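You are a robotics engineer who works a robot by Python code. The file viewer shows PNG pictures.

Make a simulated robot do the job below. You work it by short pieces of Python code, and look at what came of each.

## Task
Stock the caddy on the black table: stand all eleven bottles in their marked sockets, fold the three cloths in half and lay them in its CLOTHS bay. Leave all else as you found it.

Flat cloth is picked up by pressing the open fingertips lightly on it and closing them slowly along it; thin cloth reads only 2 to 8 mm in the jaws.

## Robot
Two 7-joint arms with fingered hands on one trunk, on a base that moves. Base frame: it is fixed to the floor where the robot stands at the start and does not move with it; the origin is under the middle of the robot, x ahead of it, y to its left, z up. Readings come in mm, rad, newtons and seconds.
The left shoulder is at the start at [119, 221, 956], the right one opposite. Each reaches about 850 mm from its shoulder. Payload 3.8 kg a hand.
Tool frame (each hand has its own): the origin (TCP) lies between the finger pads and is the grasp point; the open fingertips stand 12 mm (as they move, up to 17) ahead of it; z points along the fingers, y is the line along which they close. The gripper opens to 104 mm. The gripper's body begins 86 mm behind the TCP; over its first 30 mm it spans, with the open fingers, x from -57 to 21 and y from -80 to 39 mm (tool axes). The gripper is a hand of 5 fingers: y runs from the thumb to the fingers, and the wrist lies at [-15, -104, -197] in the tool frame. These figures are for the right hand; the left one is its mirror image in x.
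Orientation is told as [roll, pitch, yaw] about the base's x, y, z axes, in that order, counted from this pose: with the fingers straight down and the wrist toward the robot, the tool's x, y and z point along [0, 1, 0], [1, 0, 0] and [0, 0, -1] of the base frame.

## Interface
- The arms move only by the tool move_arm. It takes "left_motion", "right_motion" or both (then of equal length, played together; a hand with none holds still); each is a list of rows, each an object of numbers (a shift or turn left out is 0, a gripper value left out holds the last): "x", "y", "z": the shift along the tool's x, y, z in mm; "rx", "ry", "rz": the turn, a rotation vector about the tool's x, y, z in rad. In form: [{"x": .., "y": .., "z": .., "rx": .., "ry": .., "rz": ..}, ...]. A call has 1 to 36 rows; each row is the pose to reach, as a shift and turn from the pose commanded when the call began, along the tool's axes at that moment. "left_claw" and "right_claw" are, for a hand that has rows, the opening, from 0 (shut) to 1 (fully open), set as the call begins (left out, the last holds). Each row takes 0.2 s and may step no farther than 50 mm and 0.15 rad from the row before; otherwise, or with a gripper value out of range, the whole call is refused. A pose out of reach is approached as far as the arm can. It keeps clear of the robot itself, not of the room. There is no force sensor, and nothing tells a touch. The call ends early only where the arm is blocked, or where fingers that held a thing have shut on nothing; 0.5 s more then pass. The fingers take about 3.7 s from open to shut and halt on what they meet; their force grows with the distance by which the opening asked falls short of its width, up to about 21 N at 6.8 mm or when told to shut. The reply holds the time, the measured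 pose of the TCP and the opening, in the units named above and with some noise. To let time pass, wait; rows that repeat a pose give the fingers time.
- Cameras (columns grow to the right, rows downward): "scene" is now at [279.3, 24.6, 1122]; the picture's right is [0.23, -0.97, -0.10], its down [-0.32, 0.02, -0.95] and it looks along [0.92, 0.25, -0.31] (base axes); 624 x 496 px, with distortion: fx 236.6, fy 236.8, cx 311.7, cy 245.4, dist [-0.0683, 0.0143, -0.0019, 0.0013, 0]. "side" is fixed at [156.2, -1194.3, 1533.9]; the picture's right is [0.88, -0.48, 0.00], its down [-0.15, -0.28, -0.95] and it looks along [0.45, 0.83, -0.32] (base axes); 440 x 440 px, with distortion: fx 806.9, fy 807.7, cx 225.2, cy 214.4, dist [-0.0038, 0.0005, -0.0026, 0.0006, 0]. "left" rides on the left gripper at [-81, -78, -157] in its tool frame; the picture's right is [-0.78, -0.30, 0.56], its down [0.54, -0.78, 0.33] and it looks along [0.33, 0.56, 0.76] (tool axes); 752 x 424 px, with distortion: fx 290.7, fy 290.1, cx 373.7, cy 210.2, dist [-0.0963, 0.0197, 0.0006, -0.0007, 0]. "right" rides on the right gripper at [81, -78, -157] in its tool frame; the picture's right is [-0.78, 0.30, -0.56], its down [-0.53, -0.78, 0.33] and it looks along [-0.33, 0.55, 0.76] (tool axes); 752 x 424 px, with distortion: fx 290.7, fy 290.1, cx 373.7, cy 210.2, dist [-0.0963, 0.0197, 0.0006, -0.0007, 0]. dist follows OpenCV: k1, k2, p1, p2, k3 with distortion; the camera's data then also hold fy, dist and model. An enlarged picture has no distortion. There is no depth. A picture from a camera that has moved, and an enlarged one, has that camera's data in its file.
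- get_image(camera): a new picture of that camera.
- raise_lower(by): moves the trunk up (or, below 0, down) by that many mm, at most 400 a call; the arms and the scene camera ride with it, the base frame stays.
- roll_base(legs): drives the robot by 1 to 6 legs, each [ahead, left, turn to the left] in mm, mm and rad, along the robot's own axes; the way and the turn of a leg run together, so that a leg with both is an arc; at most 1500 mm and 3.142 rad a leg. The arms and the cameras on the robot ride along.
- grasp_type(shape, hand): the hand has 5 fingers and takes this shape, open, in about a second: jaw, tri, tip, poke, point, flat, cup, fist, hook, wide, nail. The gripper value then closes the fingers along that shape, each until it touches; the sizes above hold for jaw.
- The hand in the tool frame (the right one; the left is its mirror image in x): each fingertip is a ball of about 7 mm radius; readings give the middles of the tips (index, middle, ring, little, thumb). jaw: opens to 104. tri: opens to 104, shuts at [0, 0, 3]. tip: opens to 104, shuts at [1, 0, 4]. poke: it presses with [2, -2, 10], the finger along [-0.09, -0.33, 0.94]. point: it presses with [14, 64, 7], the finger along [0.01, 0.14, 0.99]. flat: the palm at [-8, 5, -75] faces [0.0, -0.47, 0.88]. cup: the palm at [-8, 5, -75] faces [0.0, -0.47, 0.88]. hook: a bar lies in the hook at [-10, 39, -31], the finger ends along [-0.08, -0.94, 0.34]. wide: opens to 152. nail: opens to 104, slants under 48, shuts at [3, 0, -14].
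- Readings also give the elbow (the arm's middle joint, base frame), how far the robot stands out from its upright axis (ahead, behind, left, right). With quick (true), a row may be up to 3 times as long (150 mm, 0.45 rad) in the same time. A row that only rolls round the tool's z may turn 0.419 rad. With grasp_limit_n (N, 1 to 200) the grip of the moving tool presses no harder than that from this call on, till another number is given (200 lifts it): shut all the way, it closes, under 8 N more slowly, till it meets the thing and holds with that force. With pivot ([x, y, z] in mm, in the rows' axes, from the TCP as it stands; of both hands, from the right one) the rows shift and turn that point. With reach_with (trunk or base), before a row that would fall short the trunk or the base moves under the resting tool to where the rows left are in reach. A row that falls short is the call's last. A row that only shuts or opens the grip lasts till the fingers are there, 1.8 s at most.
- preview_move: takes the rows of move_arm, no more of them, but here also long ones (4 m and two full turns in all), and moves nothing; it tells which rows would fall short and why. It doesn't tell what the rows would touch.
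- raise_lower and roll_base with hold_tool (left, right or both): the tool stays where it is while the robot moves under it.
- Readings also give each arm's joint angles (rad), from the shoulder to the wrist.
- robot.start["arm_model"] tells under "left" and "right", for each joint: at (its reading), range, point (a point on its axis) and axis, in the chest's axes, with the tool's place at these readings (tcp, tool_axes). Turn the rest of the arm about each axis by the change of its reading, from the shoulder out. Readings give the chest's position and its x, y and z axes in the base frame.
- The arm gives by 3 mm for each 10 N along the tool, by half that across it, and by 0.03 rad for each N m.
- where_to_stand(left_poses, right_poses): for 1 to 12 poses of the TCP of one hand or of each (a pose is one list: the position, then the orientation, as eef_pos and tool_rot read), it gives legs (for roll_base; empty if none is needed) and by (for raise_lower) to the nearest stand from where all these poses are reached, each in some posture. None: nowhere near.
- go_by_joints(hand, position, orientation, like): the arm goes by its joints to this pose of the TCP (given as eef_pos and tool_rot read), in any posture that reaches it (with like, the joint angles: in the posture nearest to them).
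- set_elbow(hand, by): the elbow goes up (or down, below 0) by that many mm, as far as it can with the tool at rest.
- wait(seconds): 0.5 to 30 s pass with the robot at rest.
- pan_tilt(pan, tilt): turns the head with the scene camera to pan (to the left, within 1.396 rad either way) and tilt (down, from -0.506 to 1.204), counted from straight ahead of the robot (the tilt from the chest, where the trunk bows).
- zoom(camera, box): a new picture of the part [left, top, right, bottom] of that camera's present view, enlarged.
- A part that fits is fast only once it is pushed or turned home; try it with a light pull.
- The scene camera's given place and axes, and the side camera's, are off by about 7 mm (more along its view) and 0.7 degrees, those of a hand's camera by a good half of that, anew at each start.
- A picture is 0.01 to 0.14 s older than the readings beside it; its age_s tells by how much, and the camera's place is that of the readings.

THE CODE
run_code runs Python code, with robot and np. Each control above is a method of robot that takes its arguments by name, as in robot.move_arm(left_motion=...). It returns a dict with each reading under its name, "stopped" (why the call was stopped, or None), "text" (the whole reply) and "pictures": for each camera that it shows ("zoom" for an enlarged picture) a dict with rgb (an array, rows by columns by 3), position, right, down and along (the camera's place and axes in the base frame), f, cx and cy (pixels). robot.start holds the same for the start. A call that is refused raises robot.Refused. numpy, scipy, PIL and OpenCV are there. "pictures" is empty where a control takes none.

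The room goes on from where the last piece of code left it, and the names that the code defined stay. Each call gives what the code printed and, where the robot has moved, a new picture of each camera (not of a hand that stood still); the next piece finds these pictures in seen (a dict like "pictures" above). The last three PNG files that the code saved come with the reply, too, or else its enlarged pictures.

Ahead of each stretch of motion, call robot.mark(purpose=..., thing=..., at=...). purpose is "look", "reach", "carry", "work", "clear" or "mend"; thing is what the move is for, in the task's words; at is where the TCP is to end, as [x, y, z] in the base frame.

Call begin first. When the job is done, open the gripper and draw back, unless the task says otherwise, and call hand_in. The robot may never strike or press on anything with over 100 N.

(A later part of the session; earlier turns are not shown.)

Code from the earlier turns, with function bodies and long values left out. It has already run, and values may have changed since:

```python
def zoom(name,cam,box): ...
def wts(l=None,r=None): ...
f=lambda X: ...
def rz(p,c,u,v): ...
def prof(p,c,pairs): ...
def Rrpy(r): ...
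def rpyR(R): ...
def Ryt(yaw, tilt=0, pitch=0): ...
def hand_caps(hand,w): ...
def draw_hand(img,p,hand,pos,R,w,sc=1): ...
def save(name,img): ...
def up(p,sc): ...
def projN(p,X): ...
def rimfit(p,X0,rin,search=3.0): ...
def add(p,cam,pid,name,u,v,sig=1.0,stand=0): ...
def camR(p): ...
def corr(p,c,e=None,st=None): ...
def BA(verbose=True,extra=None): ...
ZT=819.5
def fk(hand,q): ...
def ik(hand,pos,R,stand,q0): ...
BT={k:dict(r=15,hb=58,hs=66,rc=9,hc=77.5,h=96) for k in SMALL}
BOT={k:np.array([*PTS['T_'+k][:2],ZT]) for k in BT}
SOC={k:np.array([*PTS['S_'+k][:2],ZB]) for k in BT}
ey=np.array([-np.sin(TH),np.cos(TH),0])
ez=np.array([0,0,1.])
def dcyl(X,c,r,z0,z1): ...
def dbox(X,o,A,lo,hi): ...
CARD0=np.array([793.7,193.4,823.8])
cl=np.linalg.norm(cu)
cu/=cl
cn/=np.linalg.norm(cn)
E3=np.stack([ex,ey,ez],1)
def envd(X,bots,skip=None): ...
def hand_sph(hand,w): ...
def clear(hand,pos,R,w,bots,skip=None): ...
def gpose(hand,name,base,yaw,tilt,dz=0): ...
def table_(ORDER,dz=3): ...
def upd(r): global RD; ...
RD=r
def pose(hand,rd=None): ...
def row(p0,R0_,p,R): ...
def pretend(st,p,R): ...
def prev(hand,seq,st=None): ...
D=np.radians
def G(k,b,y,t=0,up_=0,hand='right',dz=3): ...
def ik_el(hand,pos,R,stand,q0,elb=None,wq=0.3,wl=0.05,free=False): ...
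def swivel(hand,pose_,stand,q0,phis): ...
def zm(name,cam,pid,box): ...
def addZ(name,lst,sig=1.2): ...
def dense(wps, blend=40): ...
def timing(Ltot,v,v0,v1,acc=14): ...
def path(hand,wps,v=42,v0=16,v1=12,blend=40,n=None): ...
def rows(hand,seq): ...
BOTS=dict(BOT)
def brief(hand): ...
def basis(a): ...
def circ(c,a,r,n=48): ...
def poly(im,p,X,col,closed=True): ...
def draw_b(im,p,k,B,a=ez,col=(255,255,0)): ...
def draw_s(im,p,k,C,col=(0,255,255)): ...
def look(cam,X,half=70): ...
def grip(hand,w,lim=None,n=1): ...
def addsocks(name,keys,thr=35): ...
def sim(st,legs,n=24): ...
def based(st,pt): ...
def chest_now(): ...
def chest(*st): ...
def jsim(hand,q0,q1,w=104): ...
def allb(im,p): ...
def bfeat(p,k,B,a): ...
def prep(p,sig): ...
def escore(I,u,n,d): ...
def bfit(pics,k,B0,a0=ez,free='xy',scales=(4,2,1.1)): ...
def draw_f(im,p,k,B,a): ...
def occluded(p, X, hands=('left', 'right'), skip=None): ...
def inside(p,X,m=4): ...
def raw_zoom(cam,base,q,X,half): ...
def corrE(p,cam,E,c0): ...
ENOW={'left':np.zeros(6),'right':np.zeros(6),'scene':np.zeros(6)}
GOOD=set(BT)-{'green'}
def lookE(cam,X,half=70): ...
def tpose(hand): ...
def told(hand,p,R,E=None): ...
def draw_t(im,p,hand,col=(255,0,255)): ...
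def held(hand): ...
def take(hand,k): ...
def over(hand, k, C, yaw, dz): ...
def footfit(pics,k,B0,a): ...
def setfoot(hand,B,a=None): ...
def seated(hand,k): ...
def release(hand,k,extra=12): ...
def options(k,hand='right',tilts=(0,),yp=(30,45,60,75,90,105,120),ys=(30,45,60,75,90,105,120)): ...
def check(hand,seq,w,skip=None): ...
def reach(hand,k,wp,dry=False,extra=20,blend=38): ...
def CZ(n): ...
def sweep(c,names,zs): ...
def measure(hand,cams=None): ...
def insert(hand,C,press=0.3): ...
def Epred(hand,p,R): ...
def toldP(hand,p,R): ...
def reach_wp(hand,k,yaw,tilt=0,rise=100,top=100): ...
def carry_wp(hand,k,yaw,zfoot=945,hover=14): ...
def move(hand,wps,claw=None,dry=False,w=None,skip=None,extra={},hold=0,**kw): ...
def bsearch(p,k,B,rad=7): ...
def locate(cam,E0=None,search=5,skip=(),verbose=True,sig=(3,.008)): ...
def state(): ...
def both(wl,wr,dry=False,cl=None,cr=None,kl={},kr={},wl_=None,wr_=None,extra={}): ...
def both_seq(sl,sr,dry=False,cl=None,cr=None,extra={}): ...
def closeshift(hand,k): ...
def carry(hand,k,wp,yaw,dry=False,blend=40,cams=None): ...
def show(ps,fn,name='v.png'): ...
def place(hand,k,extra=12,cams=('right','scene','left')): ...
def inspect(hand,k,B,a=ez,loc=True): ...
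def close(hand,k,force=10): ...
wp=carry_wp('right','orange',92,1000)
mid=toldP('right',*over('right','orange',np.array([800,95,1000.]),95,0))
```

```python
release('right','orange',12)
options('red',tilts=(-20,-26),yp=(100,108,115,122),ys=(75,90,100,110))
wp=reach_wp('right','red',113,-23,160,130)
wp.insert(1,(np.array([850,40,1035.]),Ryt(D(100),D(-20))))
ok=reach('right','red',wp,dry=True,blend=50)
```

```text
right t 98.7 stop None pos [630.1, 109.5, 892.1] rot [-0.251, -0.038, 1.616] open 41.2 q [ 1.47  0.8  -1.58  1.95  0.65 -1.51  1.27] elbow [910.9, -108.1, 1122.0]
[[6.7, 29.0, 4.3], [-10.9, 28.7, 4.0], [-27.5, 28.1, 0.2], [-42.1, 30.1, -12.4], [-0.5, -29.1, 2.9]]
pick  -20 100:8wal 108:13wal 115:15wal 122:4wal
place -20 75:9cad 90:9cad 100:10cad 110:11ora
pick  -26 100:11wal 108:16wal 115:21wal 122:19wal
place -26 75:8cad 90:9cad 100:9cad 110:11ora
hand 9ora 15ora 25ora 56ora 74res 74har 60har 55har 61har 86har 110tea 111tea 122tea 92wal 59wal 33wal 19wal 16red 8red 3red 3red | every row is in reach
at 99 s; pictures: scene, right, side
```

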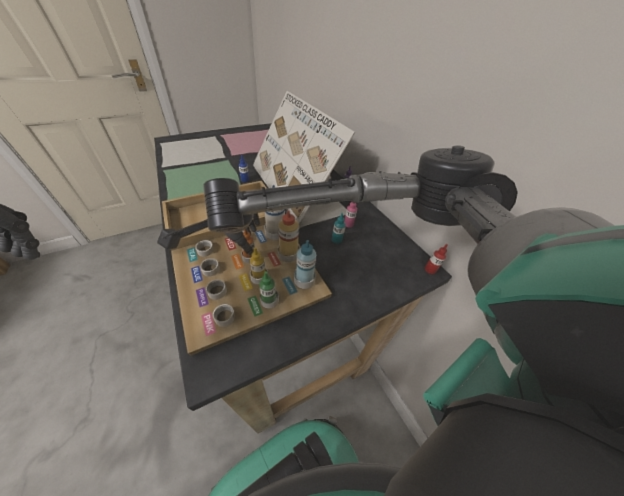

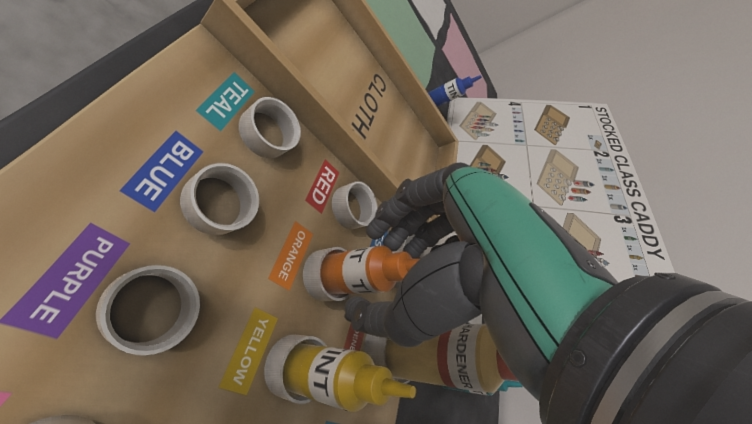

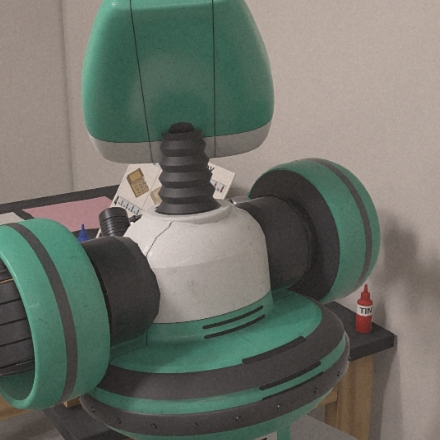

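```python
wp[2]=(wp[2][0]+np.array([-14,0,0]),wp[2][1]); wp.insert(3,(wp[-1][0]+ez*50,wp[-1][1]))
if reach('right','red',wp,dry=True,blend=50): pa,pb=reach('right','red',wp,blend=50,extra=22)
```

```text
hand 9ora 15ora 25ora 57ora 74res 73har 59har 54har 62har 88har 110tea 112tea 123wal 91wal 58wal 35wal 23wal 12red 3red 3red | every row is in reach
right t 103.2 stop None pos [1063.8, -78.4, 873.6] rot [-0.395, -0.019, 1.977] open 50.2 q [ 1.72  2.42 -1.94  2.17  1.33 -0.55 -0.56] elbow [1008.8, -515.9, 1150.9]
miss [ 0.3  0.3 -1. ]
right E [ 6.2 -7.3 -7. ] [-0.013 -0.014 -0.003] sd [1.3 1.7 1.4] red:0.1 pink:0.1 [('purple', np.float64(0.75))]
grip point in tool frame [-5.5  3.   0.3]
at 103 s; pictures: scene, right, side, v.png
```

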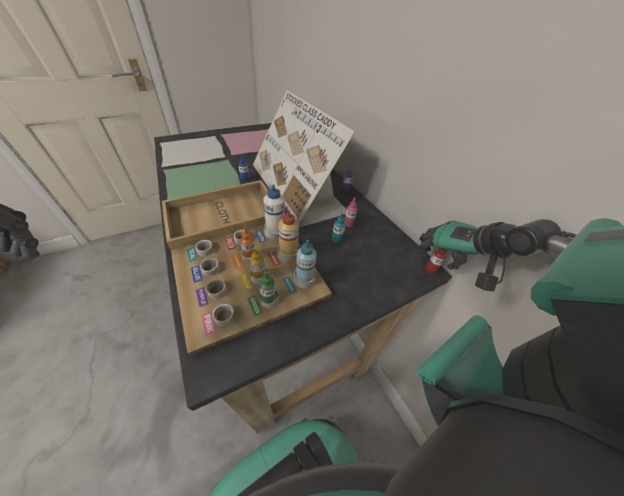

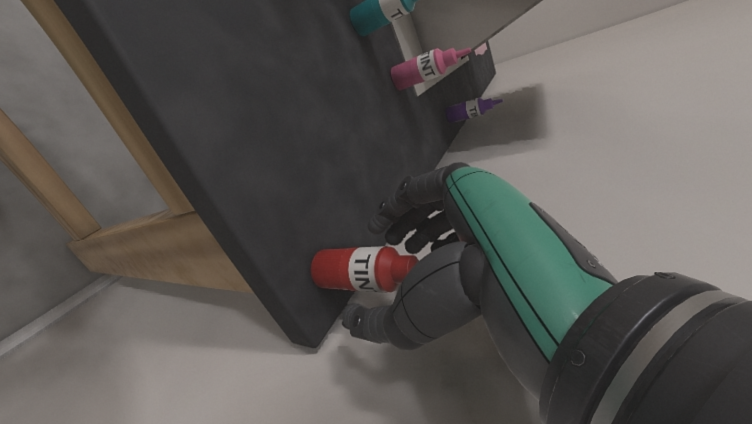

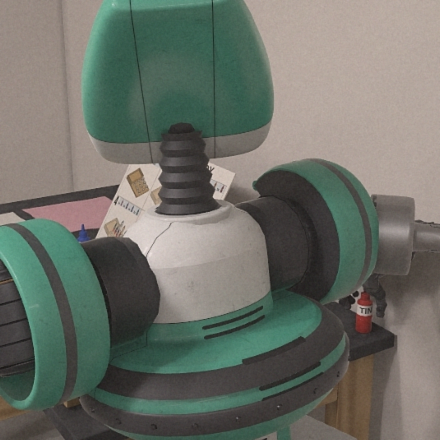

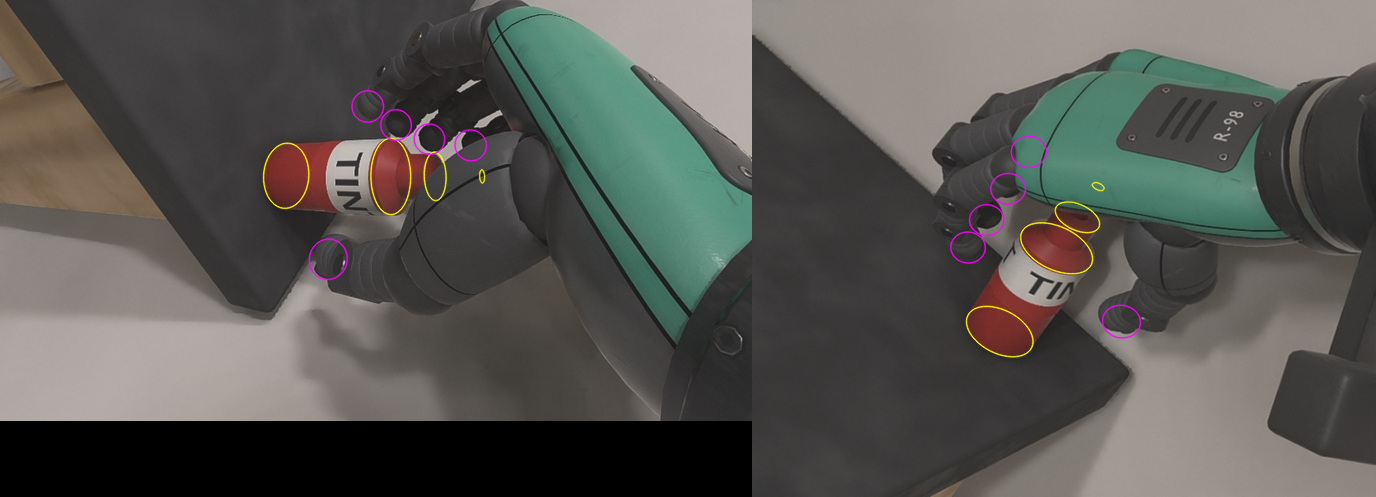

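```python
ENOW['right'][:3]+=np.array([0,0.8,1.2])
close('right','red')
wp=carry_wp('right','red',98,1005); p0,R=pose('right'); wp[0]=(p0+np.array([-10,0,75]),R)
wp.insert(1,toldP('right',*over('right','red',np.array([850,50,1000.]),102,0)))
ok=carry('right','red',wp,98,dry=True,blend=45)
```

```text
right t 104.4 stop None pos [1064.9, -76.5, 874.0] rot [-0.395, -0.019, 1.977] open 26.7 q [ 1.73  2.41 -1.94  2.16  1.33 -0.55 -0.56] elbow [1010.0, -513.9, 1150.9]
[-1.1  1.6  0.5] [[5.9, 21.1, 3.8], [-10.9, 20.2, 4.1], [-29.1, 14.5, -0.5], [-42.6, 16.7, -11.4], [-0.2, -18.8, 2.1]]
hand 14wal 17wal 24wal 41wal 68wal 97wal 121tea 115tea 115tea 106har 81har 66har 62har 61res 65res 76res 74res 45ora 27ora 22ora 18ora
load 29wal 32wal 39wal 57wal 84wal 114wal 112tea 95tea 91tea 92tea 63har 33har 25har 29har 39res 50res 53ora 39ora 30ora 16cad 4cad | every row is in reach
at 104 s; pictures: scene, right, side
```

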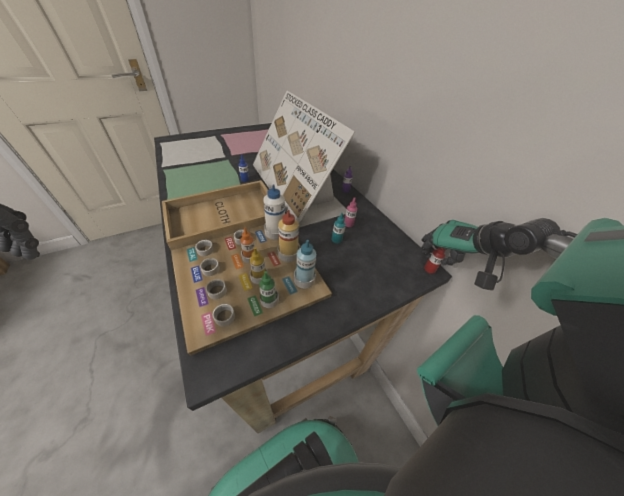

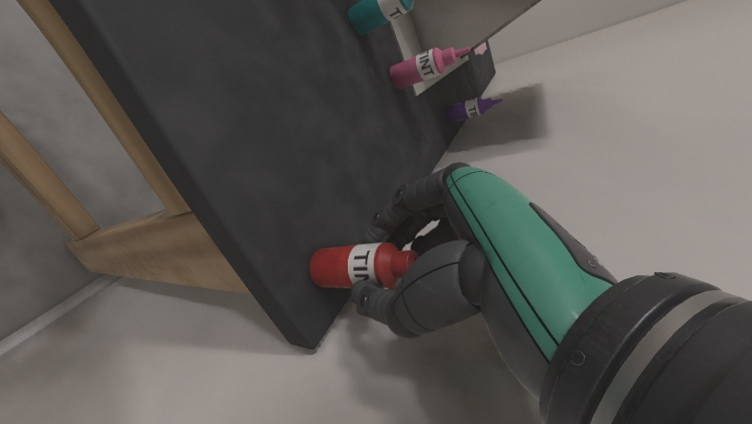

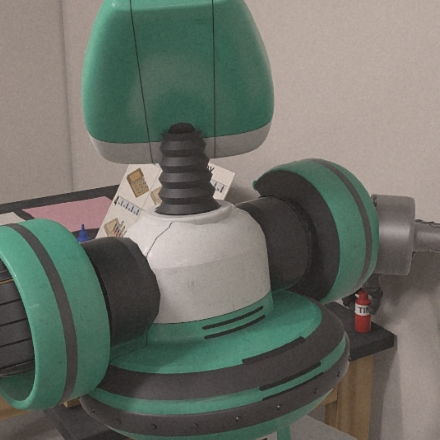

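```python
def close(hand,k,force=10):
    p0,R=tpose(hand); d=R.T@closeshift(hand,k)
    rw=[dict(x=float(d[0]),y=float(d[1]),z=float(d[2]))]*8 if np.linalg.norm(d)>1.5 else [dict(x=0.)]
    upd(robot.move_arm(**{hand+'_motion':rw,hand+'_claw':21/104,'grasp_limit_n':force})); brief(hand); print(np.round(d,1),RD[hand+'_fingertips'])
    take(hand,k); GOOD.discard(k)
upd(robot.wait(seconds=0.5)); print(RD['right_opening'],RD['right_fingertips'])
if 20<RD['right_opening']<25.5: pics=carry('right','red',wp,98,blend=45)
```

```text
26.4 [[5.9, 21.1, 3.8], [-10.9, 20.2, 4.1], [-29.1, 14.5, -0.5], [-42.6, 16.7, -11.4], [-0.2, -18.8, 2.1]]
at 105 s; pictures: scene, side
```

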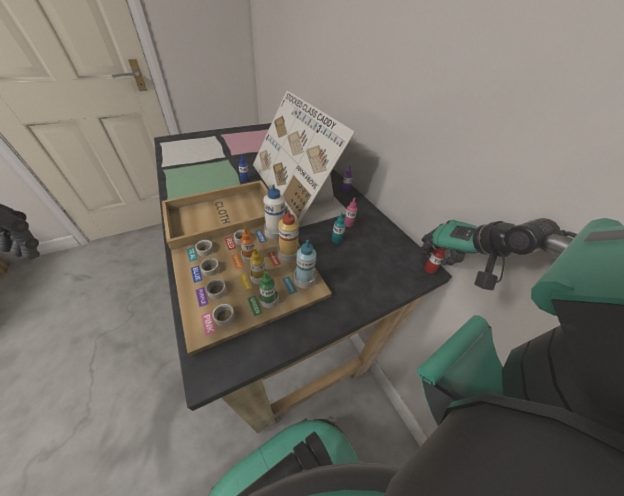

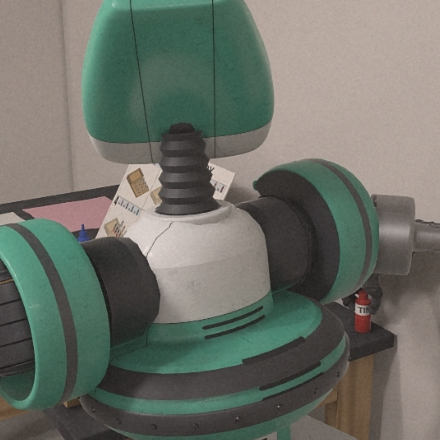

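```python
k,B,a=held('right'); pics=[lookE(c,B+ez*50,70) for c in('right','scene')]
B2,a2,s2=bfit(pics,k,B,a,free='xyzuv'); print(B2-B,a2,s2)
show(pics,lambda im,p:(draw_f(im,p,k,B2,a2),draw_t(im,p,'right')))
```

```text
[-0.666  1.245  1.582] [-0.013  0.037  0.999] 1.04
at 105 s; pictures: v.png
```

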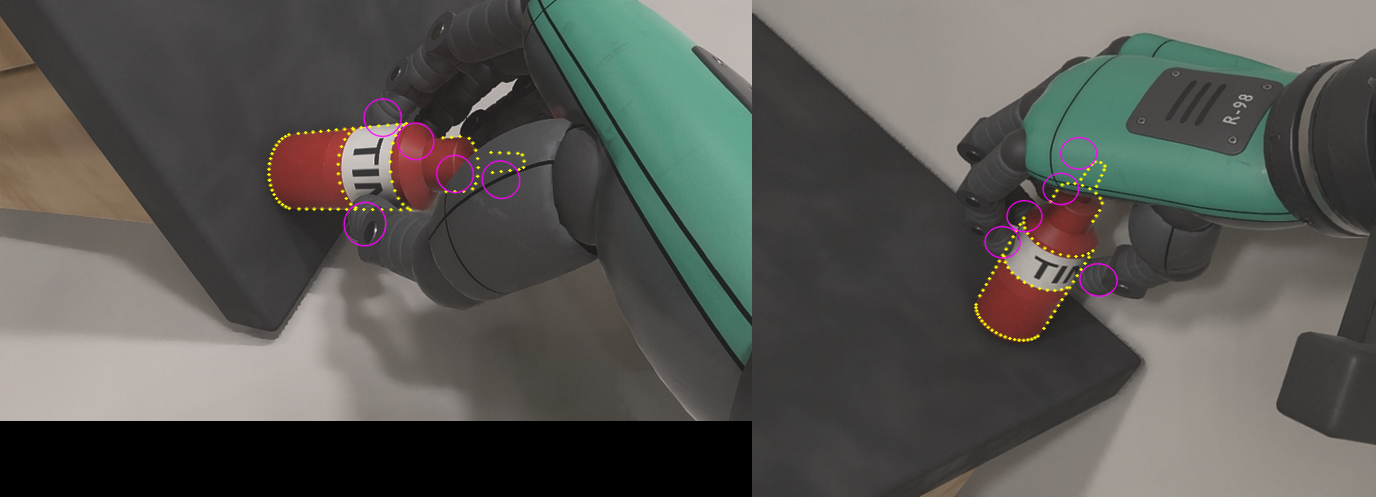

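```python
setfoot('right',B2-ez*1.0,a2)
wp=carry_wp('right','red',98,1005,16); p0,R=pose('right'); wp[0]=(p0+np.array([-10,0,75]),R)
wp.insert(1,toldP('right',*over('right','red',np.array([850,50,1000.]),102,0)))
if carry('right','red',wp,98,dry=True,blend=45): pics=carry('right','red',wp,98,blend=45)
```

```text
hand 14wal 17wal 24wal 41wal 68wal 97wal 123tea 116tea 117tea 106har 81har 65har 61har 61har 66res 76res 73res 41ora 24ora 19ora 16ora
load 30wal 32wal 40wal 58wal 85wal 115wal 111tea 94tea 91tea 92tea 62har 32har 25har 29har 39res 50res 52ora 38ora 30ora 18cad 6cad | every row is in reach
right t 109.5 stop None pos [624.6, 173.4, 921.0] rot [-0.384, -0.045, 1.724] open 26.7 q [ 1.57  0.68 -1.61  1.72  0.68 -1.46  1.03] elbow [877.9, -88.1, 1139.2]
miss [-1.3 -0.8 -0.7]
right E [ 7.6  1.3 -3.9] [-0.006 -0.019 -0.013] sd [0.5 0.3 1.1] Sblue:0.2 Steal:0.2 blue:0.1 []
pred [-0.2 -0.2 31.6] [0.002 0.005 1.   ] | full [ 1.2 -0.  33.5] [-0.023 -0.011  1.   ] 0.93 | foot [ 1.1  0.  32.8] 1.05
in hand [14.6  2.4 44.9]
at 109 s; pictures: scene, right, side, v.png
```

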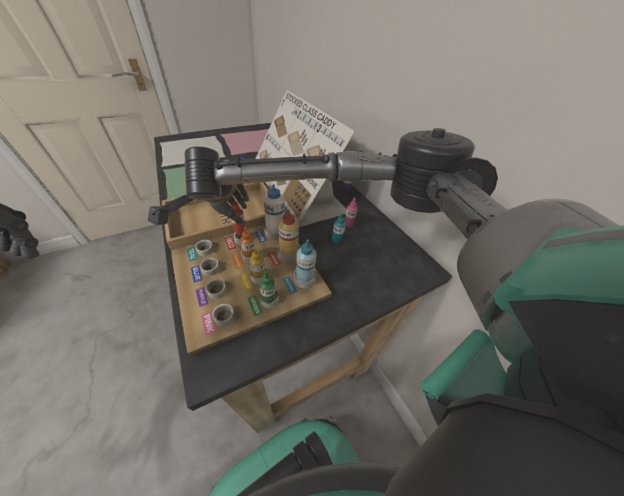

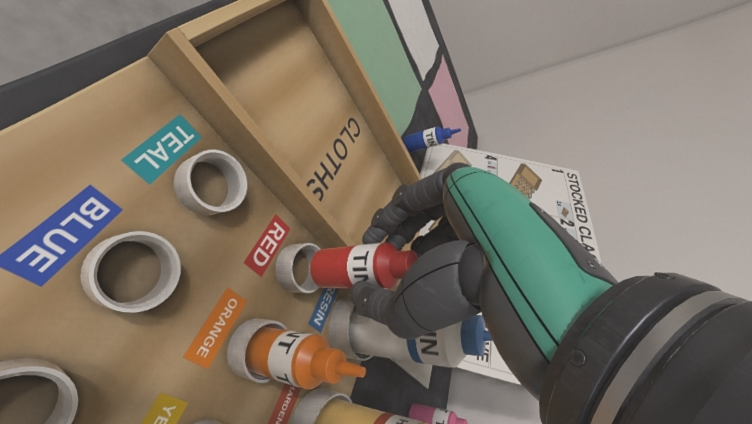

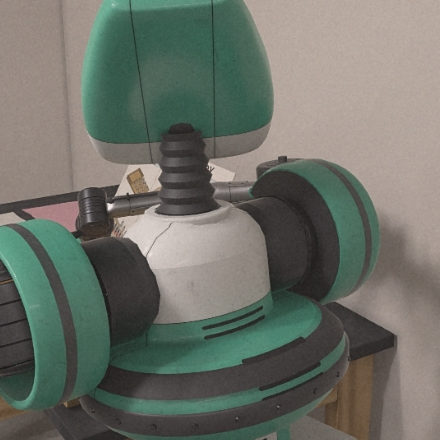

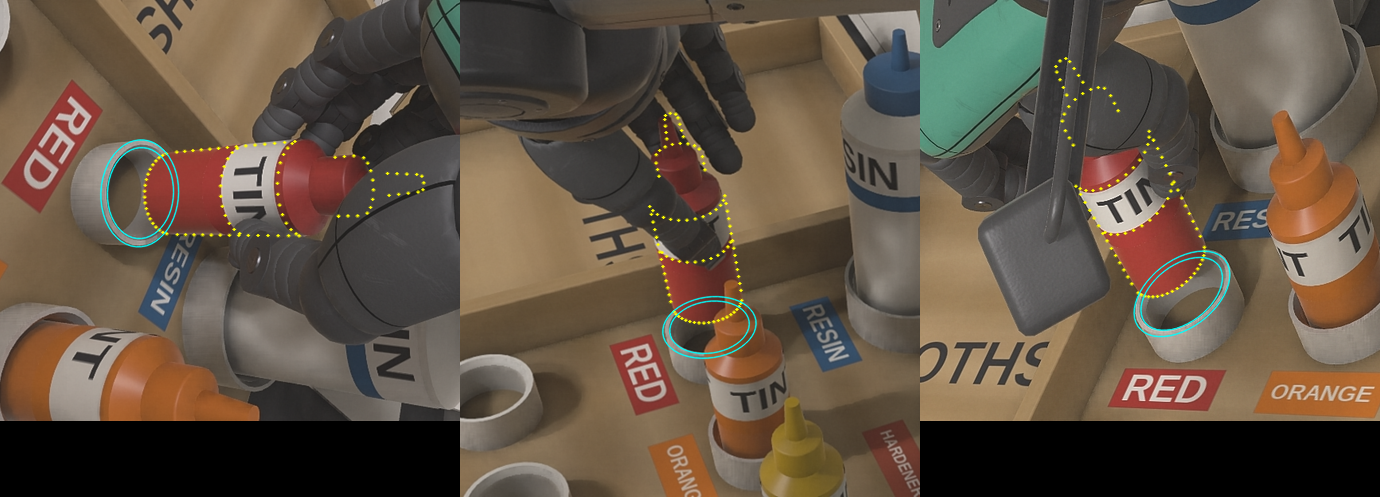

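```python
def place(hand,k,extra=12,cams=('right','scene','left')):
    m=insert(hand,SOC[k],0.0); lk=lambda:[lookE(c,SOC[k]+ez*BT[k]['h']*0.4,BT[k]['h']*0.55+22) for c in cams]
    # the bottle must not have slid up in the fingers: compare with where the hand should hold it
    _,B,a=held(hand); p=lookE(hand,B+a*50,70); B2,a2,s2=bfit([p],k,B,a,free='z',scales=(3,1.5)); print('slid',round(B2[2]-B[2],1),s2,'foot',np.round(B2-SOC[k],1))
    ok=np.linalg.norm(m)<3 and abs(B2[2]-B[2])<3.5 and not RD['stopped']
    if ok: release(hand,k,extra)
    else: print('NOT RELEASED')
    show(lk(),lambda im,p:(draw_b(im,p,k,SOC[k]),draw_s(im,p,k,SOC[k]))); return ok
setfoot('right',SOC['red']+np.array([1.1,0,32.8]),np.array([-0.014,-0.005,1.]))
if place('right','red',10):
    options('pink',tilts=(0,),yp=(75,90,100,110),ys=(60,75,90,105,120))
    wp=reach_wp('right','pink',95,0,165,110)
    wp.insert(1,(np.array([840,95,1040.]),Ryt(D(96),D(-8))))
    ok=reach('right','pink',wp,dry=True,blend=45)
```

```text
right t 111.4 stop None pos [623.9, 172.9, 888.8] rot [-0.372, -0.044, 1.723] open 26.4 q [ 1.51  0.67 -1.62  1.69  0.63 -1.41  1.06] elbow [877.1, -90.0, 1124.0]
miss [-0.3 -0.7  0.5]
slid 1.0 0.86 foot [-0.1 -0.6  1.5]
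right t 112.7 stop None pos [623.9, 172.8, 887.4] rot [-0.372, -0.042, 1.723] open 40.3 q [ 1.51  0.67 -1.62  1.69  0.63 -1.41  1.06] elbow [877.1, -90.0, 1124.0]
[[6.3, 26.7, 2.9], [-11.9, 27.1, 3.8], [-28.4, 28.5, 1.2], [-42.6, 29.7, -12.0], [0.0, -26.5, 2.7]]
pick  0 75:35tea 90:41tab 100:41tab 110:41tab
place 0 60:17cad 75:17cad 90:17cad 105:17cad 120:17cad
hand 4ora 9red 19red 50red 79res 67res 48res 45res 55res 72car 41car 13car -2car -4car 10car 8pin 3pin 3pin | every row is in reach
at 113 s; pictures: scene, right, side, v.png
```

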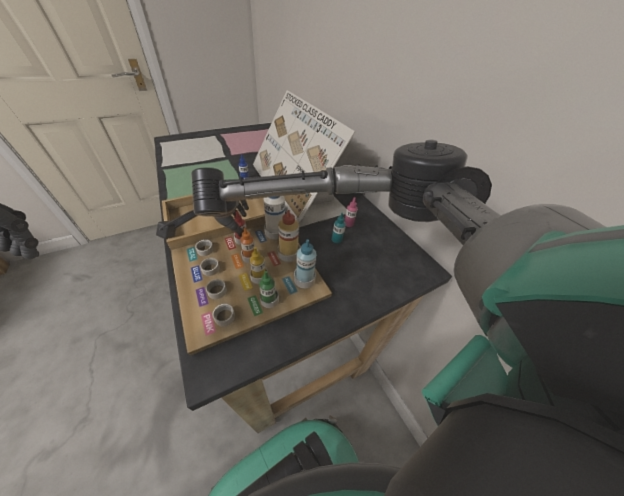

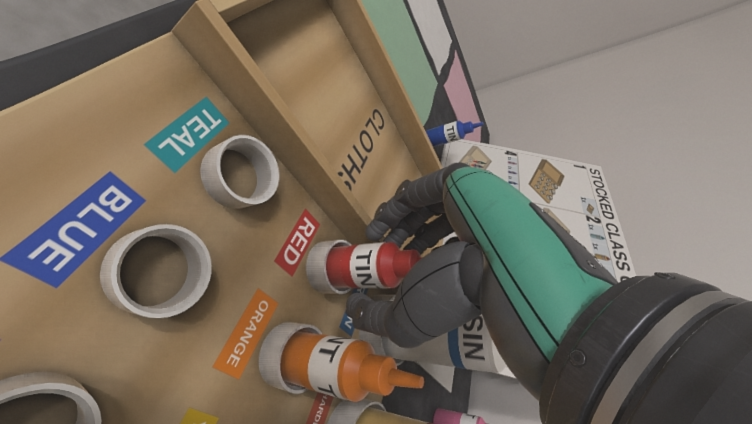

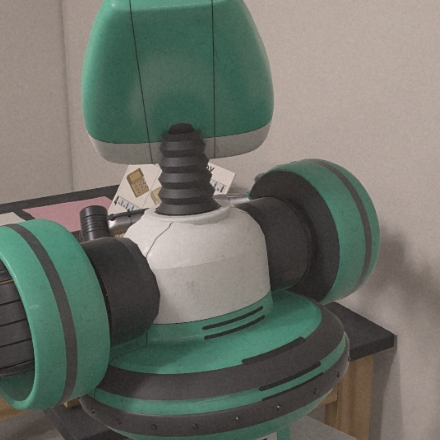

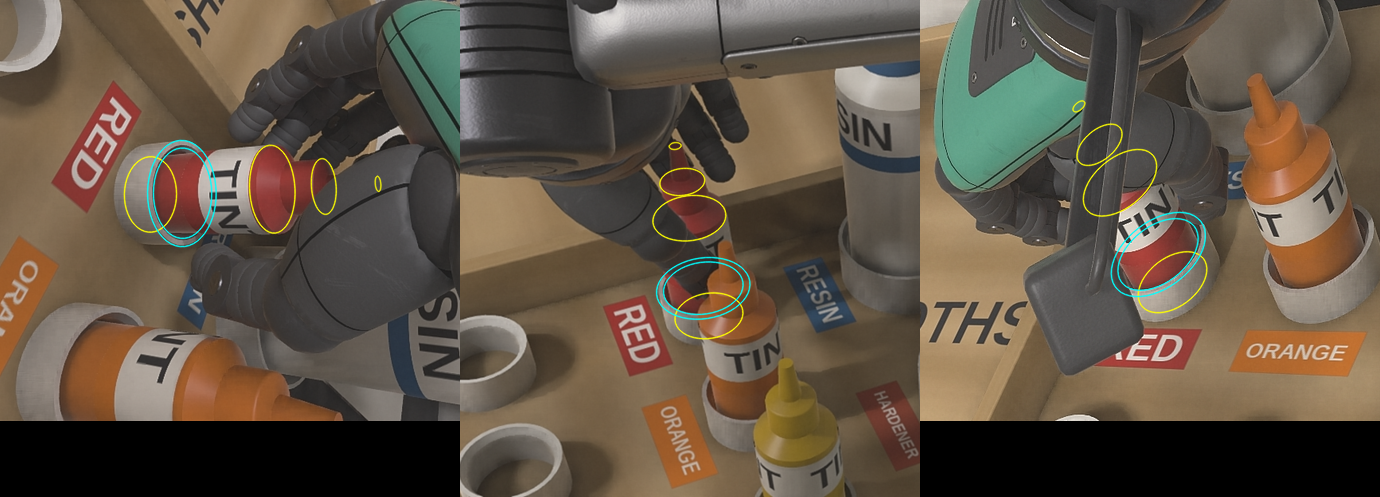

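```python
g=toldP('right',*G('pink',BOT,80,0)); p0,R=pose('right')
wp=[(p0+ez*168,R),(np.array([830,85,1045.]),Ryt(D(88),D(-6))),(g[0]+np.array([8,-35,92]),g[1]),(g[0]+ez*66,g[1]),g]
ok=reach('right','pink',wp,dry=True,blend=[45,45,30,16])
```

```text
hand 4ora 9red 19red 51red 80res 71res 53res 49res 61res 81car 58car 39car 29car 26car 23pin 10pin 4pin 4pin | every row is in reach
at 113 s; pictures: scene, side
```

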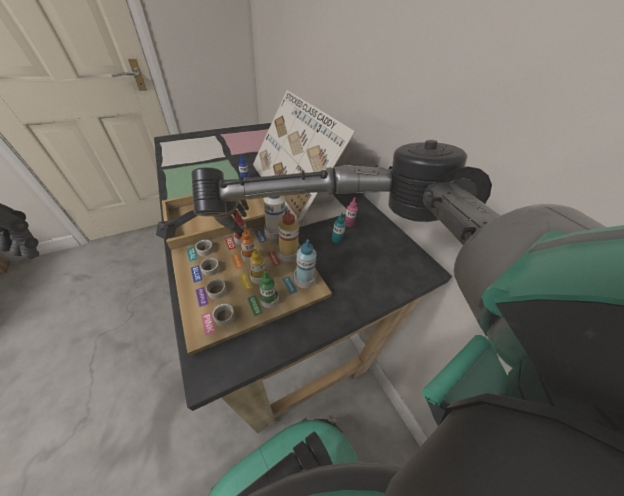

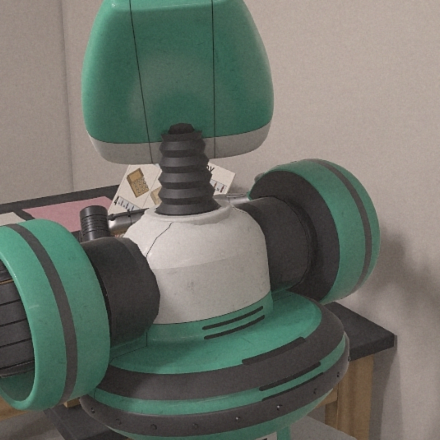

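```python
pa,pb=reach('right','pink',wp,blend=[45,45,30,16],extra=17)
```

```text
right t 117.5 stop None pos [946.6, 161.2, 876.3] rot [0.016, -0.005, 1.405] open 46.8 q [ 1.33  1.48 -1.46  1.67  1.08 -0.8   0.77] elbow [1037.0, -253.0, 1152.9]
miss [-0.3  0.7  0.6]
right E [ 8.1 -3.4 -4.9] [-0.009 -0.013 -0.007] sd [0.5 0.4 1.3] teal:0.1 pink:0.1 []
grip point in tool frame [-1.6 -0.3  2.9]
at 117 s; pictures: scene, right, side, v.png
```

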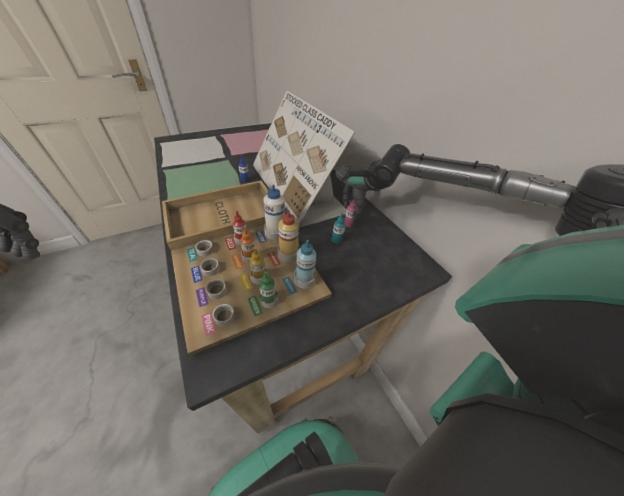

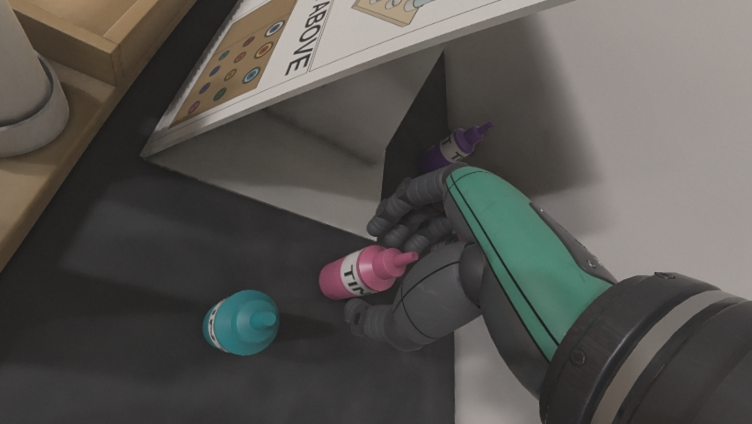

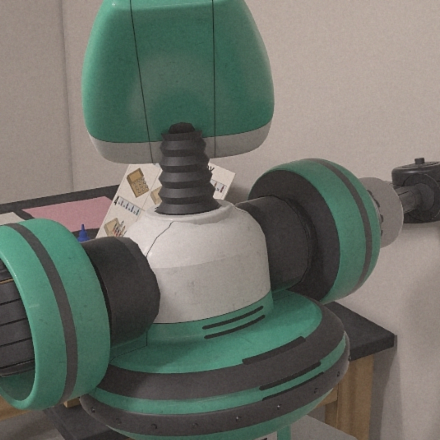

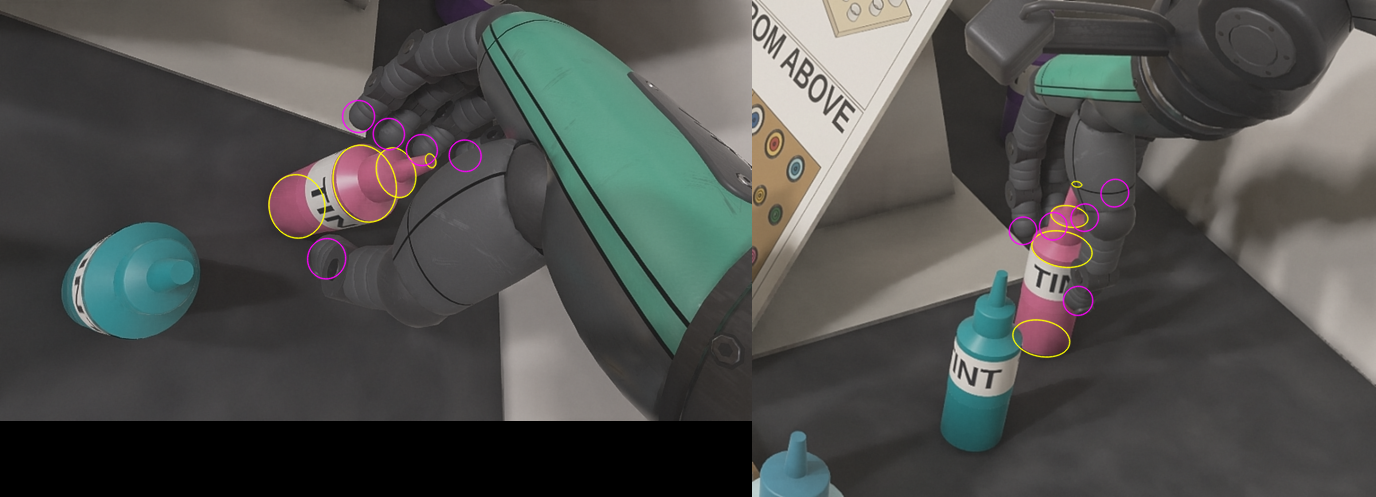

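```python
pp=lookE('right',BOTS['purple']+ez*60,90)
Bf,a,sc_=bsearch(pp,'purple',BOTS['purple'],5); print(Bf-BOTS['purple'],sc_)
pw=lookE('right',np.array([930,280,930.]),210)
def draw_env(im,p):
    C=[CARD0,CARD0+cu*cl,CARD0+cu*cl+ey*420,CARD0+ey*420]
    poly(im,p,np.vstack([np.linspace(C[0],C[1],12),np.linspace(C[1],C[2],12)]),(0,255,0),False)
    poly(im,p,np.linspace(C[0]+cn*8,C[1]+cn*8,12),(0,255,0),False)
    poly(im,p,np.linspace(np.array([1120,-121,ZT]),np.array([1120,-121,ZT])+ey*700,30)[8:],(255,0,0),False)
    for lo,hi in [([60,80,0],[182,340,60]),([100,80,60],[163,340,160])]:
        poly(im,p,np.array([CARD0+E3@np.array(v) for v in [(lo[0],80,lo[2]),(hi[0],80,lo[2]),(hi[0],80,hi[2]),(lo[0],80,hi[2])]]),(0,200,255))
    draw_b(im,p,'purple',BOTS['purple'])
print(cn)
show([pp],lambda im,p:draw_b(im,p,'purple',BOTS['purple']),'v.png'); show([pw],draw_env,'w.png')
close('right','pink')
p0,R=pose('right'); wp=carry_wp('right','pink',95,1000)
wp=[(p0+np.array([8,-25,50]),R),toldP('right',*over('right','pink',np.array([890,40,965.]),82,0)),toldP('right',*over('right','pink',np.array([760,10,1005.]),86,0)),toldP('right',*over('right','pink',np.array([600,-28,975.]),93,0)),(wp[2][0]+ez*45,wp[2][1]),wp[2]]
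ok=carry('right','pink',wp,95,dry=True,blend=40)
```

```text
[1.075 0.773 0.   ] 0.66
[ 0.864  0.055 -0.5  ]
right t 118.8 stop None pos [946.6, 161.3, 877.3] rot [0.016, -0.005, 1.405] open 27.0 q [ 1.33  1.48 -1.46  1.67  1.08 -0.8   0.77] elbow [1037.0, -253.0, 1152.9]
[ 0.9 -0.9  0. ] [[5.7, 20.9, 4.0], [-10.6, 20.0, 2.8], [-27.7, 16.7, -0.6], [-43.0, 19.0, -12.5], [0.6, -18.2, 2.5]]
hand 44tea 46tea 42car 44car 53tea 74tea 99tea 96alc 82alc 77alc 74alc 73alc 82alc 79gre 66gre 57gre 47gre 44gre
load 53tea 50tea 37tea 27tea 26tea 43tea 69tea 74alc 45alc 35alc 31alc 38alc 46gre 40gre 45gre 45cad 17cad 5cad | every row is in reach
at 119 s; pictures: scene, right, side, v.png, w.png
```

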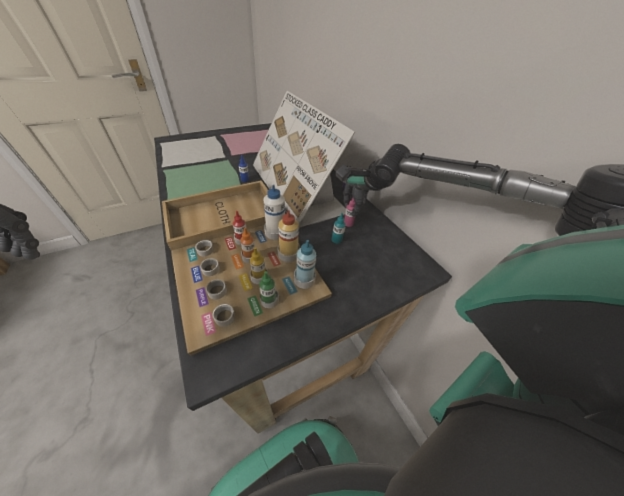

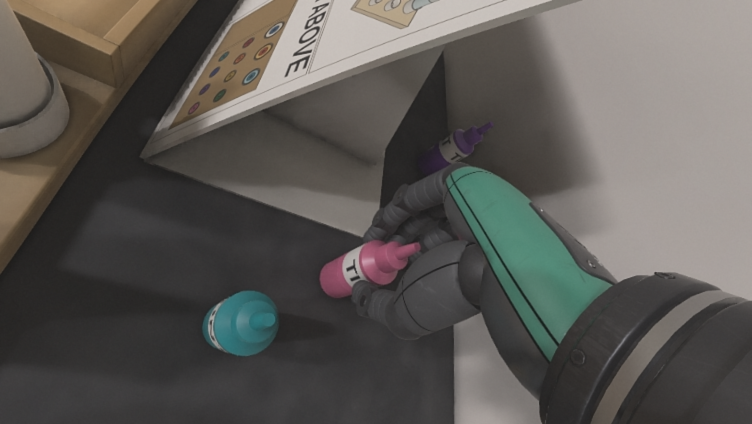

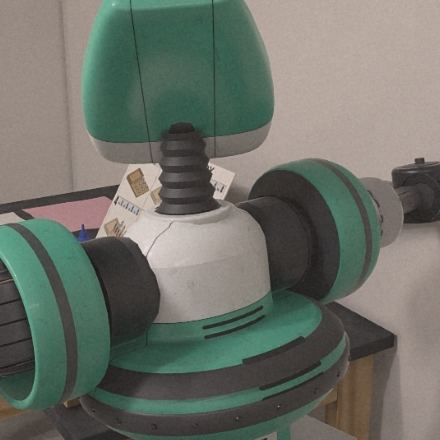

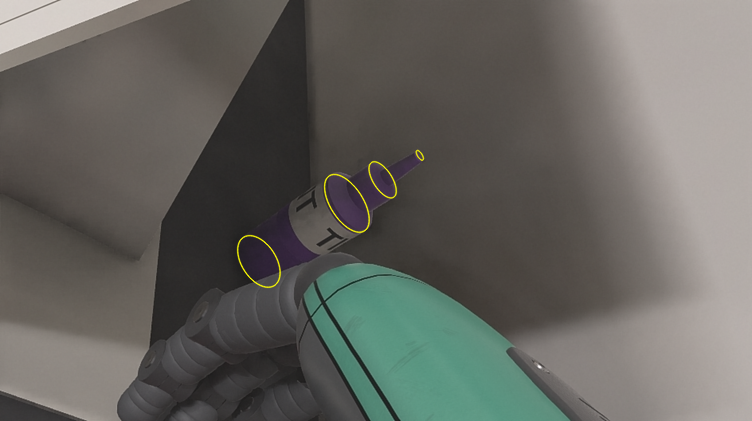

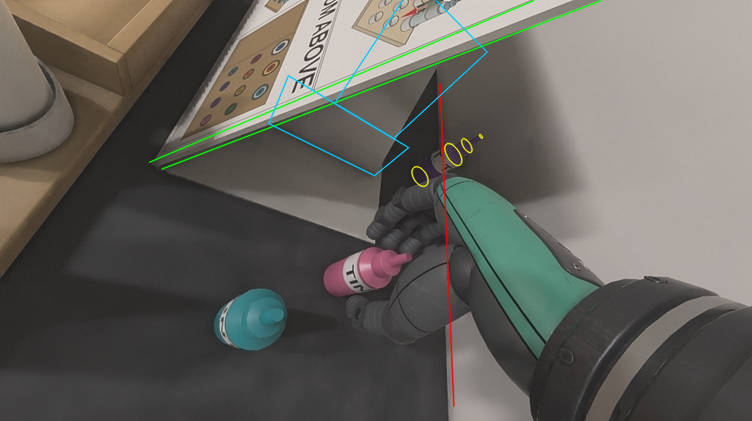

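```python
def refit(hand,cams=None):
    k,B,a=held(hand); pics=[lookE(c,B+ez*50,70) for c in (cams or (hand,'scene'))]
    B2,a2,s2=bfit(pics,k,B,a,free='xyzuv',scales=(6,4,2,1.1)); print('refit',np.round(B2-B,1),np.round(a2,3),s2)
    if s2>0.75 and np.linalg.norm(B2-B)<5: setfoot(hand,B2,a2)
    return pics
pics=refit('right')
p0,R=pose('right'); h=carry_wp('right','pink',95,1000,16)[2]
wp=[(p0+np.array([8,-25,50]),R),toldP('right',*over('right','pink',np.array([890,40,965.]),82,0)),toldP('right',*over('right','pink',np.array([760,10,1005.]),86,0)),toldP('right',*over('right','pink',np.array([600,-28,975.]),93,0)),(h[0]+ez*45,h[1]),h]
if carry('right','pink',wp,95,dry=True,blend=40): pics=carry('right','pink',wp,95,blend=40)
```

```text
refit [-0.4  1.7  2.1] [0.015 0.045 0.999] 1.18
hand 44tea 46tea 43car 46car 52tea 73tea 98tea 95alc 80alc 75alc 72alc 72alc 81alc 78gre 66gre 56gre 46gre 43gre
load 53tea 50tea 37tea 27tea 26tea 42tea 68tea 75alc 46alc 35alc 31alc 37alc 46gre 40gre 45gre 46cad 19cad 7cad | every row is in reach
right t 122.9 stop None pos [543.9, -34.9, 922.5] rot [0.007, -0.051, 1.667] open 22.9 q [ 1.42  0.75 -1.52  2.38  0.63 -1.68  1.64] elbow [898.1, -103.1, 1106.9]
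miss [-0.1 -0.1 -2.2]
right E [ 4.1  1.7 -1.8] [-0.002 -0.014 -0.012] sd [1.2 1.7 2.2] Sblue:0.1 Steal:0.1 []
pred [-2.   1.2 32.5] [-0.002 -0.003  1.   ] | full [-2.7  2.8 27.8] [ 0.031 -0.018  0.999] 0.74 | foot [-2.8  2.5 28.2] 0.86
in hand [-0.4  2.4 55.2]
at 123 s; pictures: scene, right, side, v.png
```

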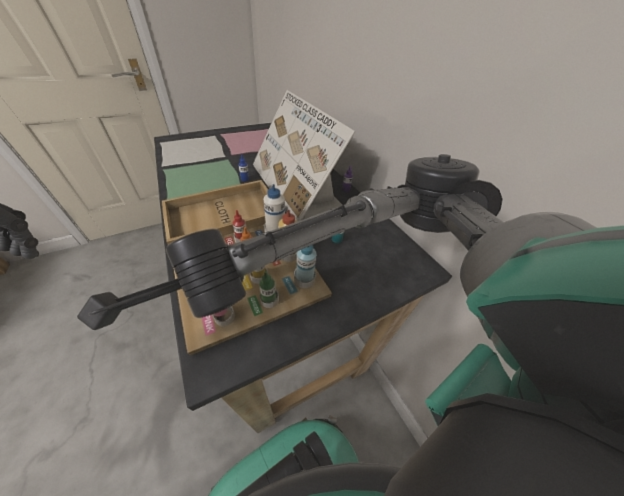

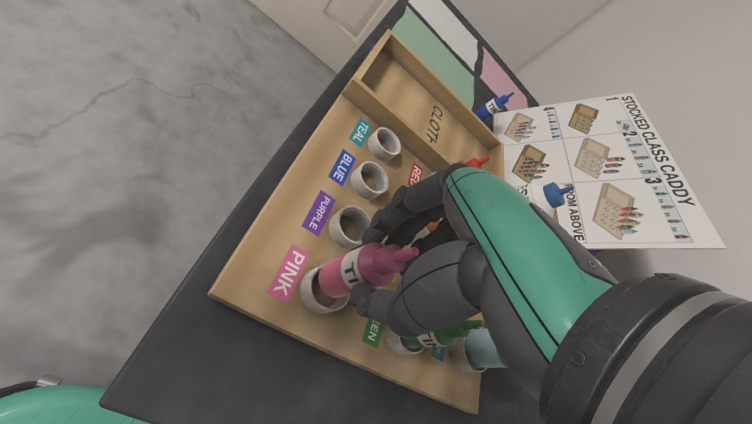

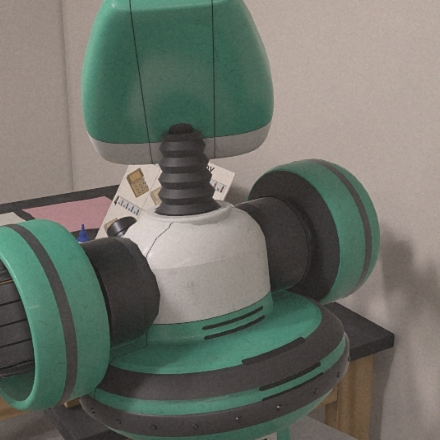

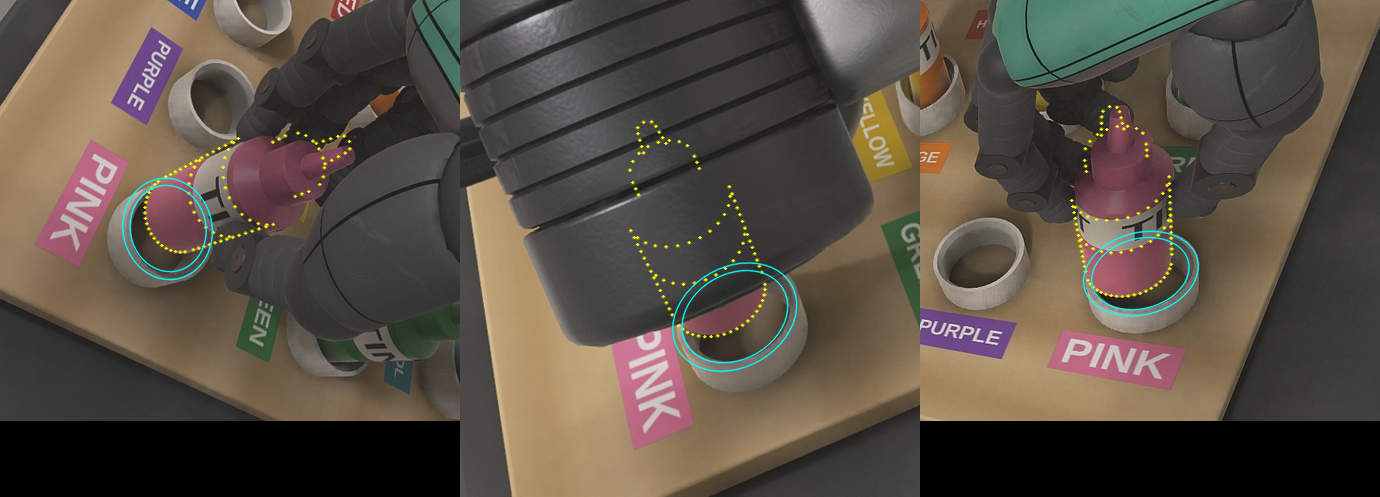

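```python
setfoot('right',SOC['pink']+np.array([-2.7,2.6,28.3]),np.array([0.025,-0.015,1.]))
ok=place('right','pink',12)
```

```text
right t 124.2 stop None pos [545.4, -36.0, 895.7] rot [-0.014, -0.038, 1.667] open 22.6 q [ 1.37  0.74 -1.57  2.34  0.57 -1.66  1.65] elbow [895.0, -105.0, 1095.0]
miss [0.2 0.7 1.5]
slid 0.9 0.86 foot [0.  0.9 2.4]
right t 125.6 stop None pos [545.2, -36.6, 894.4] rot [-0.014, -0.036, 1.667] open 39.1 q [ 1.37  0.74 -1.57  2.34  0.57 -1.66  1.65] elbow [895.1, -104.9, 1094.0]
[[5.5, 28.9, 4.7], [-11.3, 27.4, 4.2], [-27.7, 28.1, -0.2], [-43.3, 30.3, -12.0], [-0.4, -29.0, 3.4]]
at 126 s; pictures: scene, right, side, v.png
```

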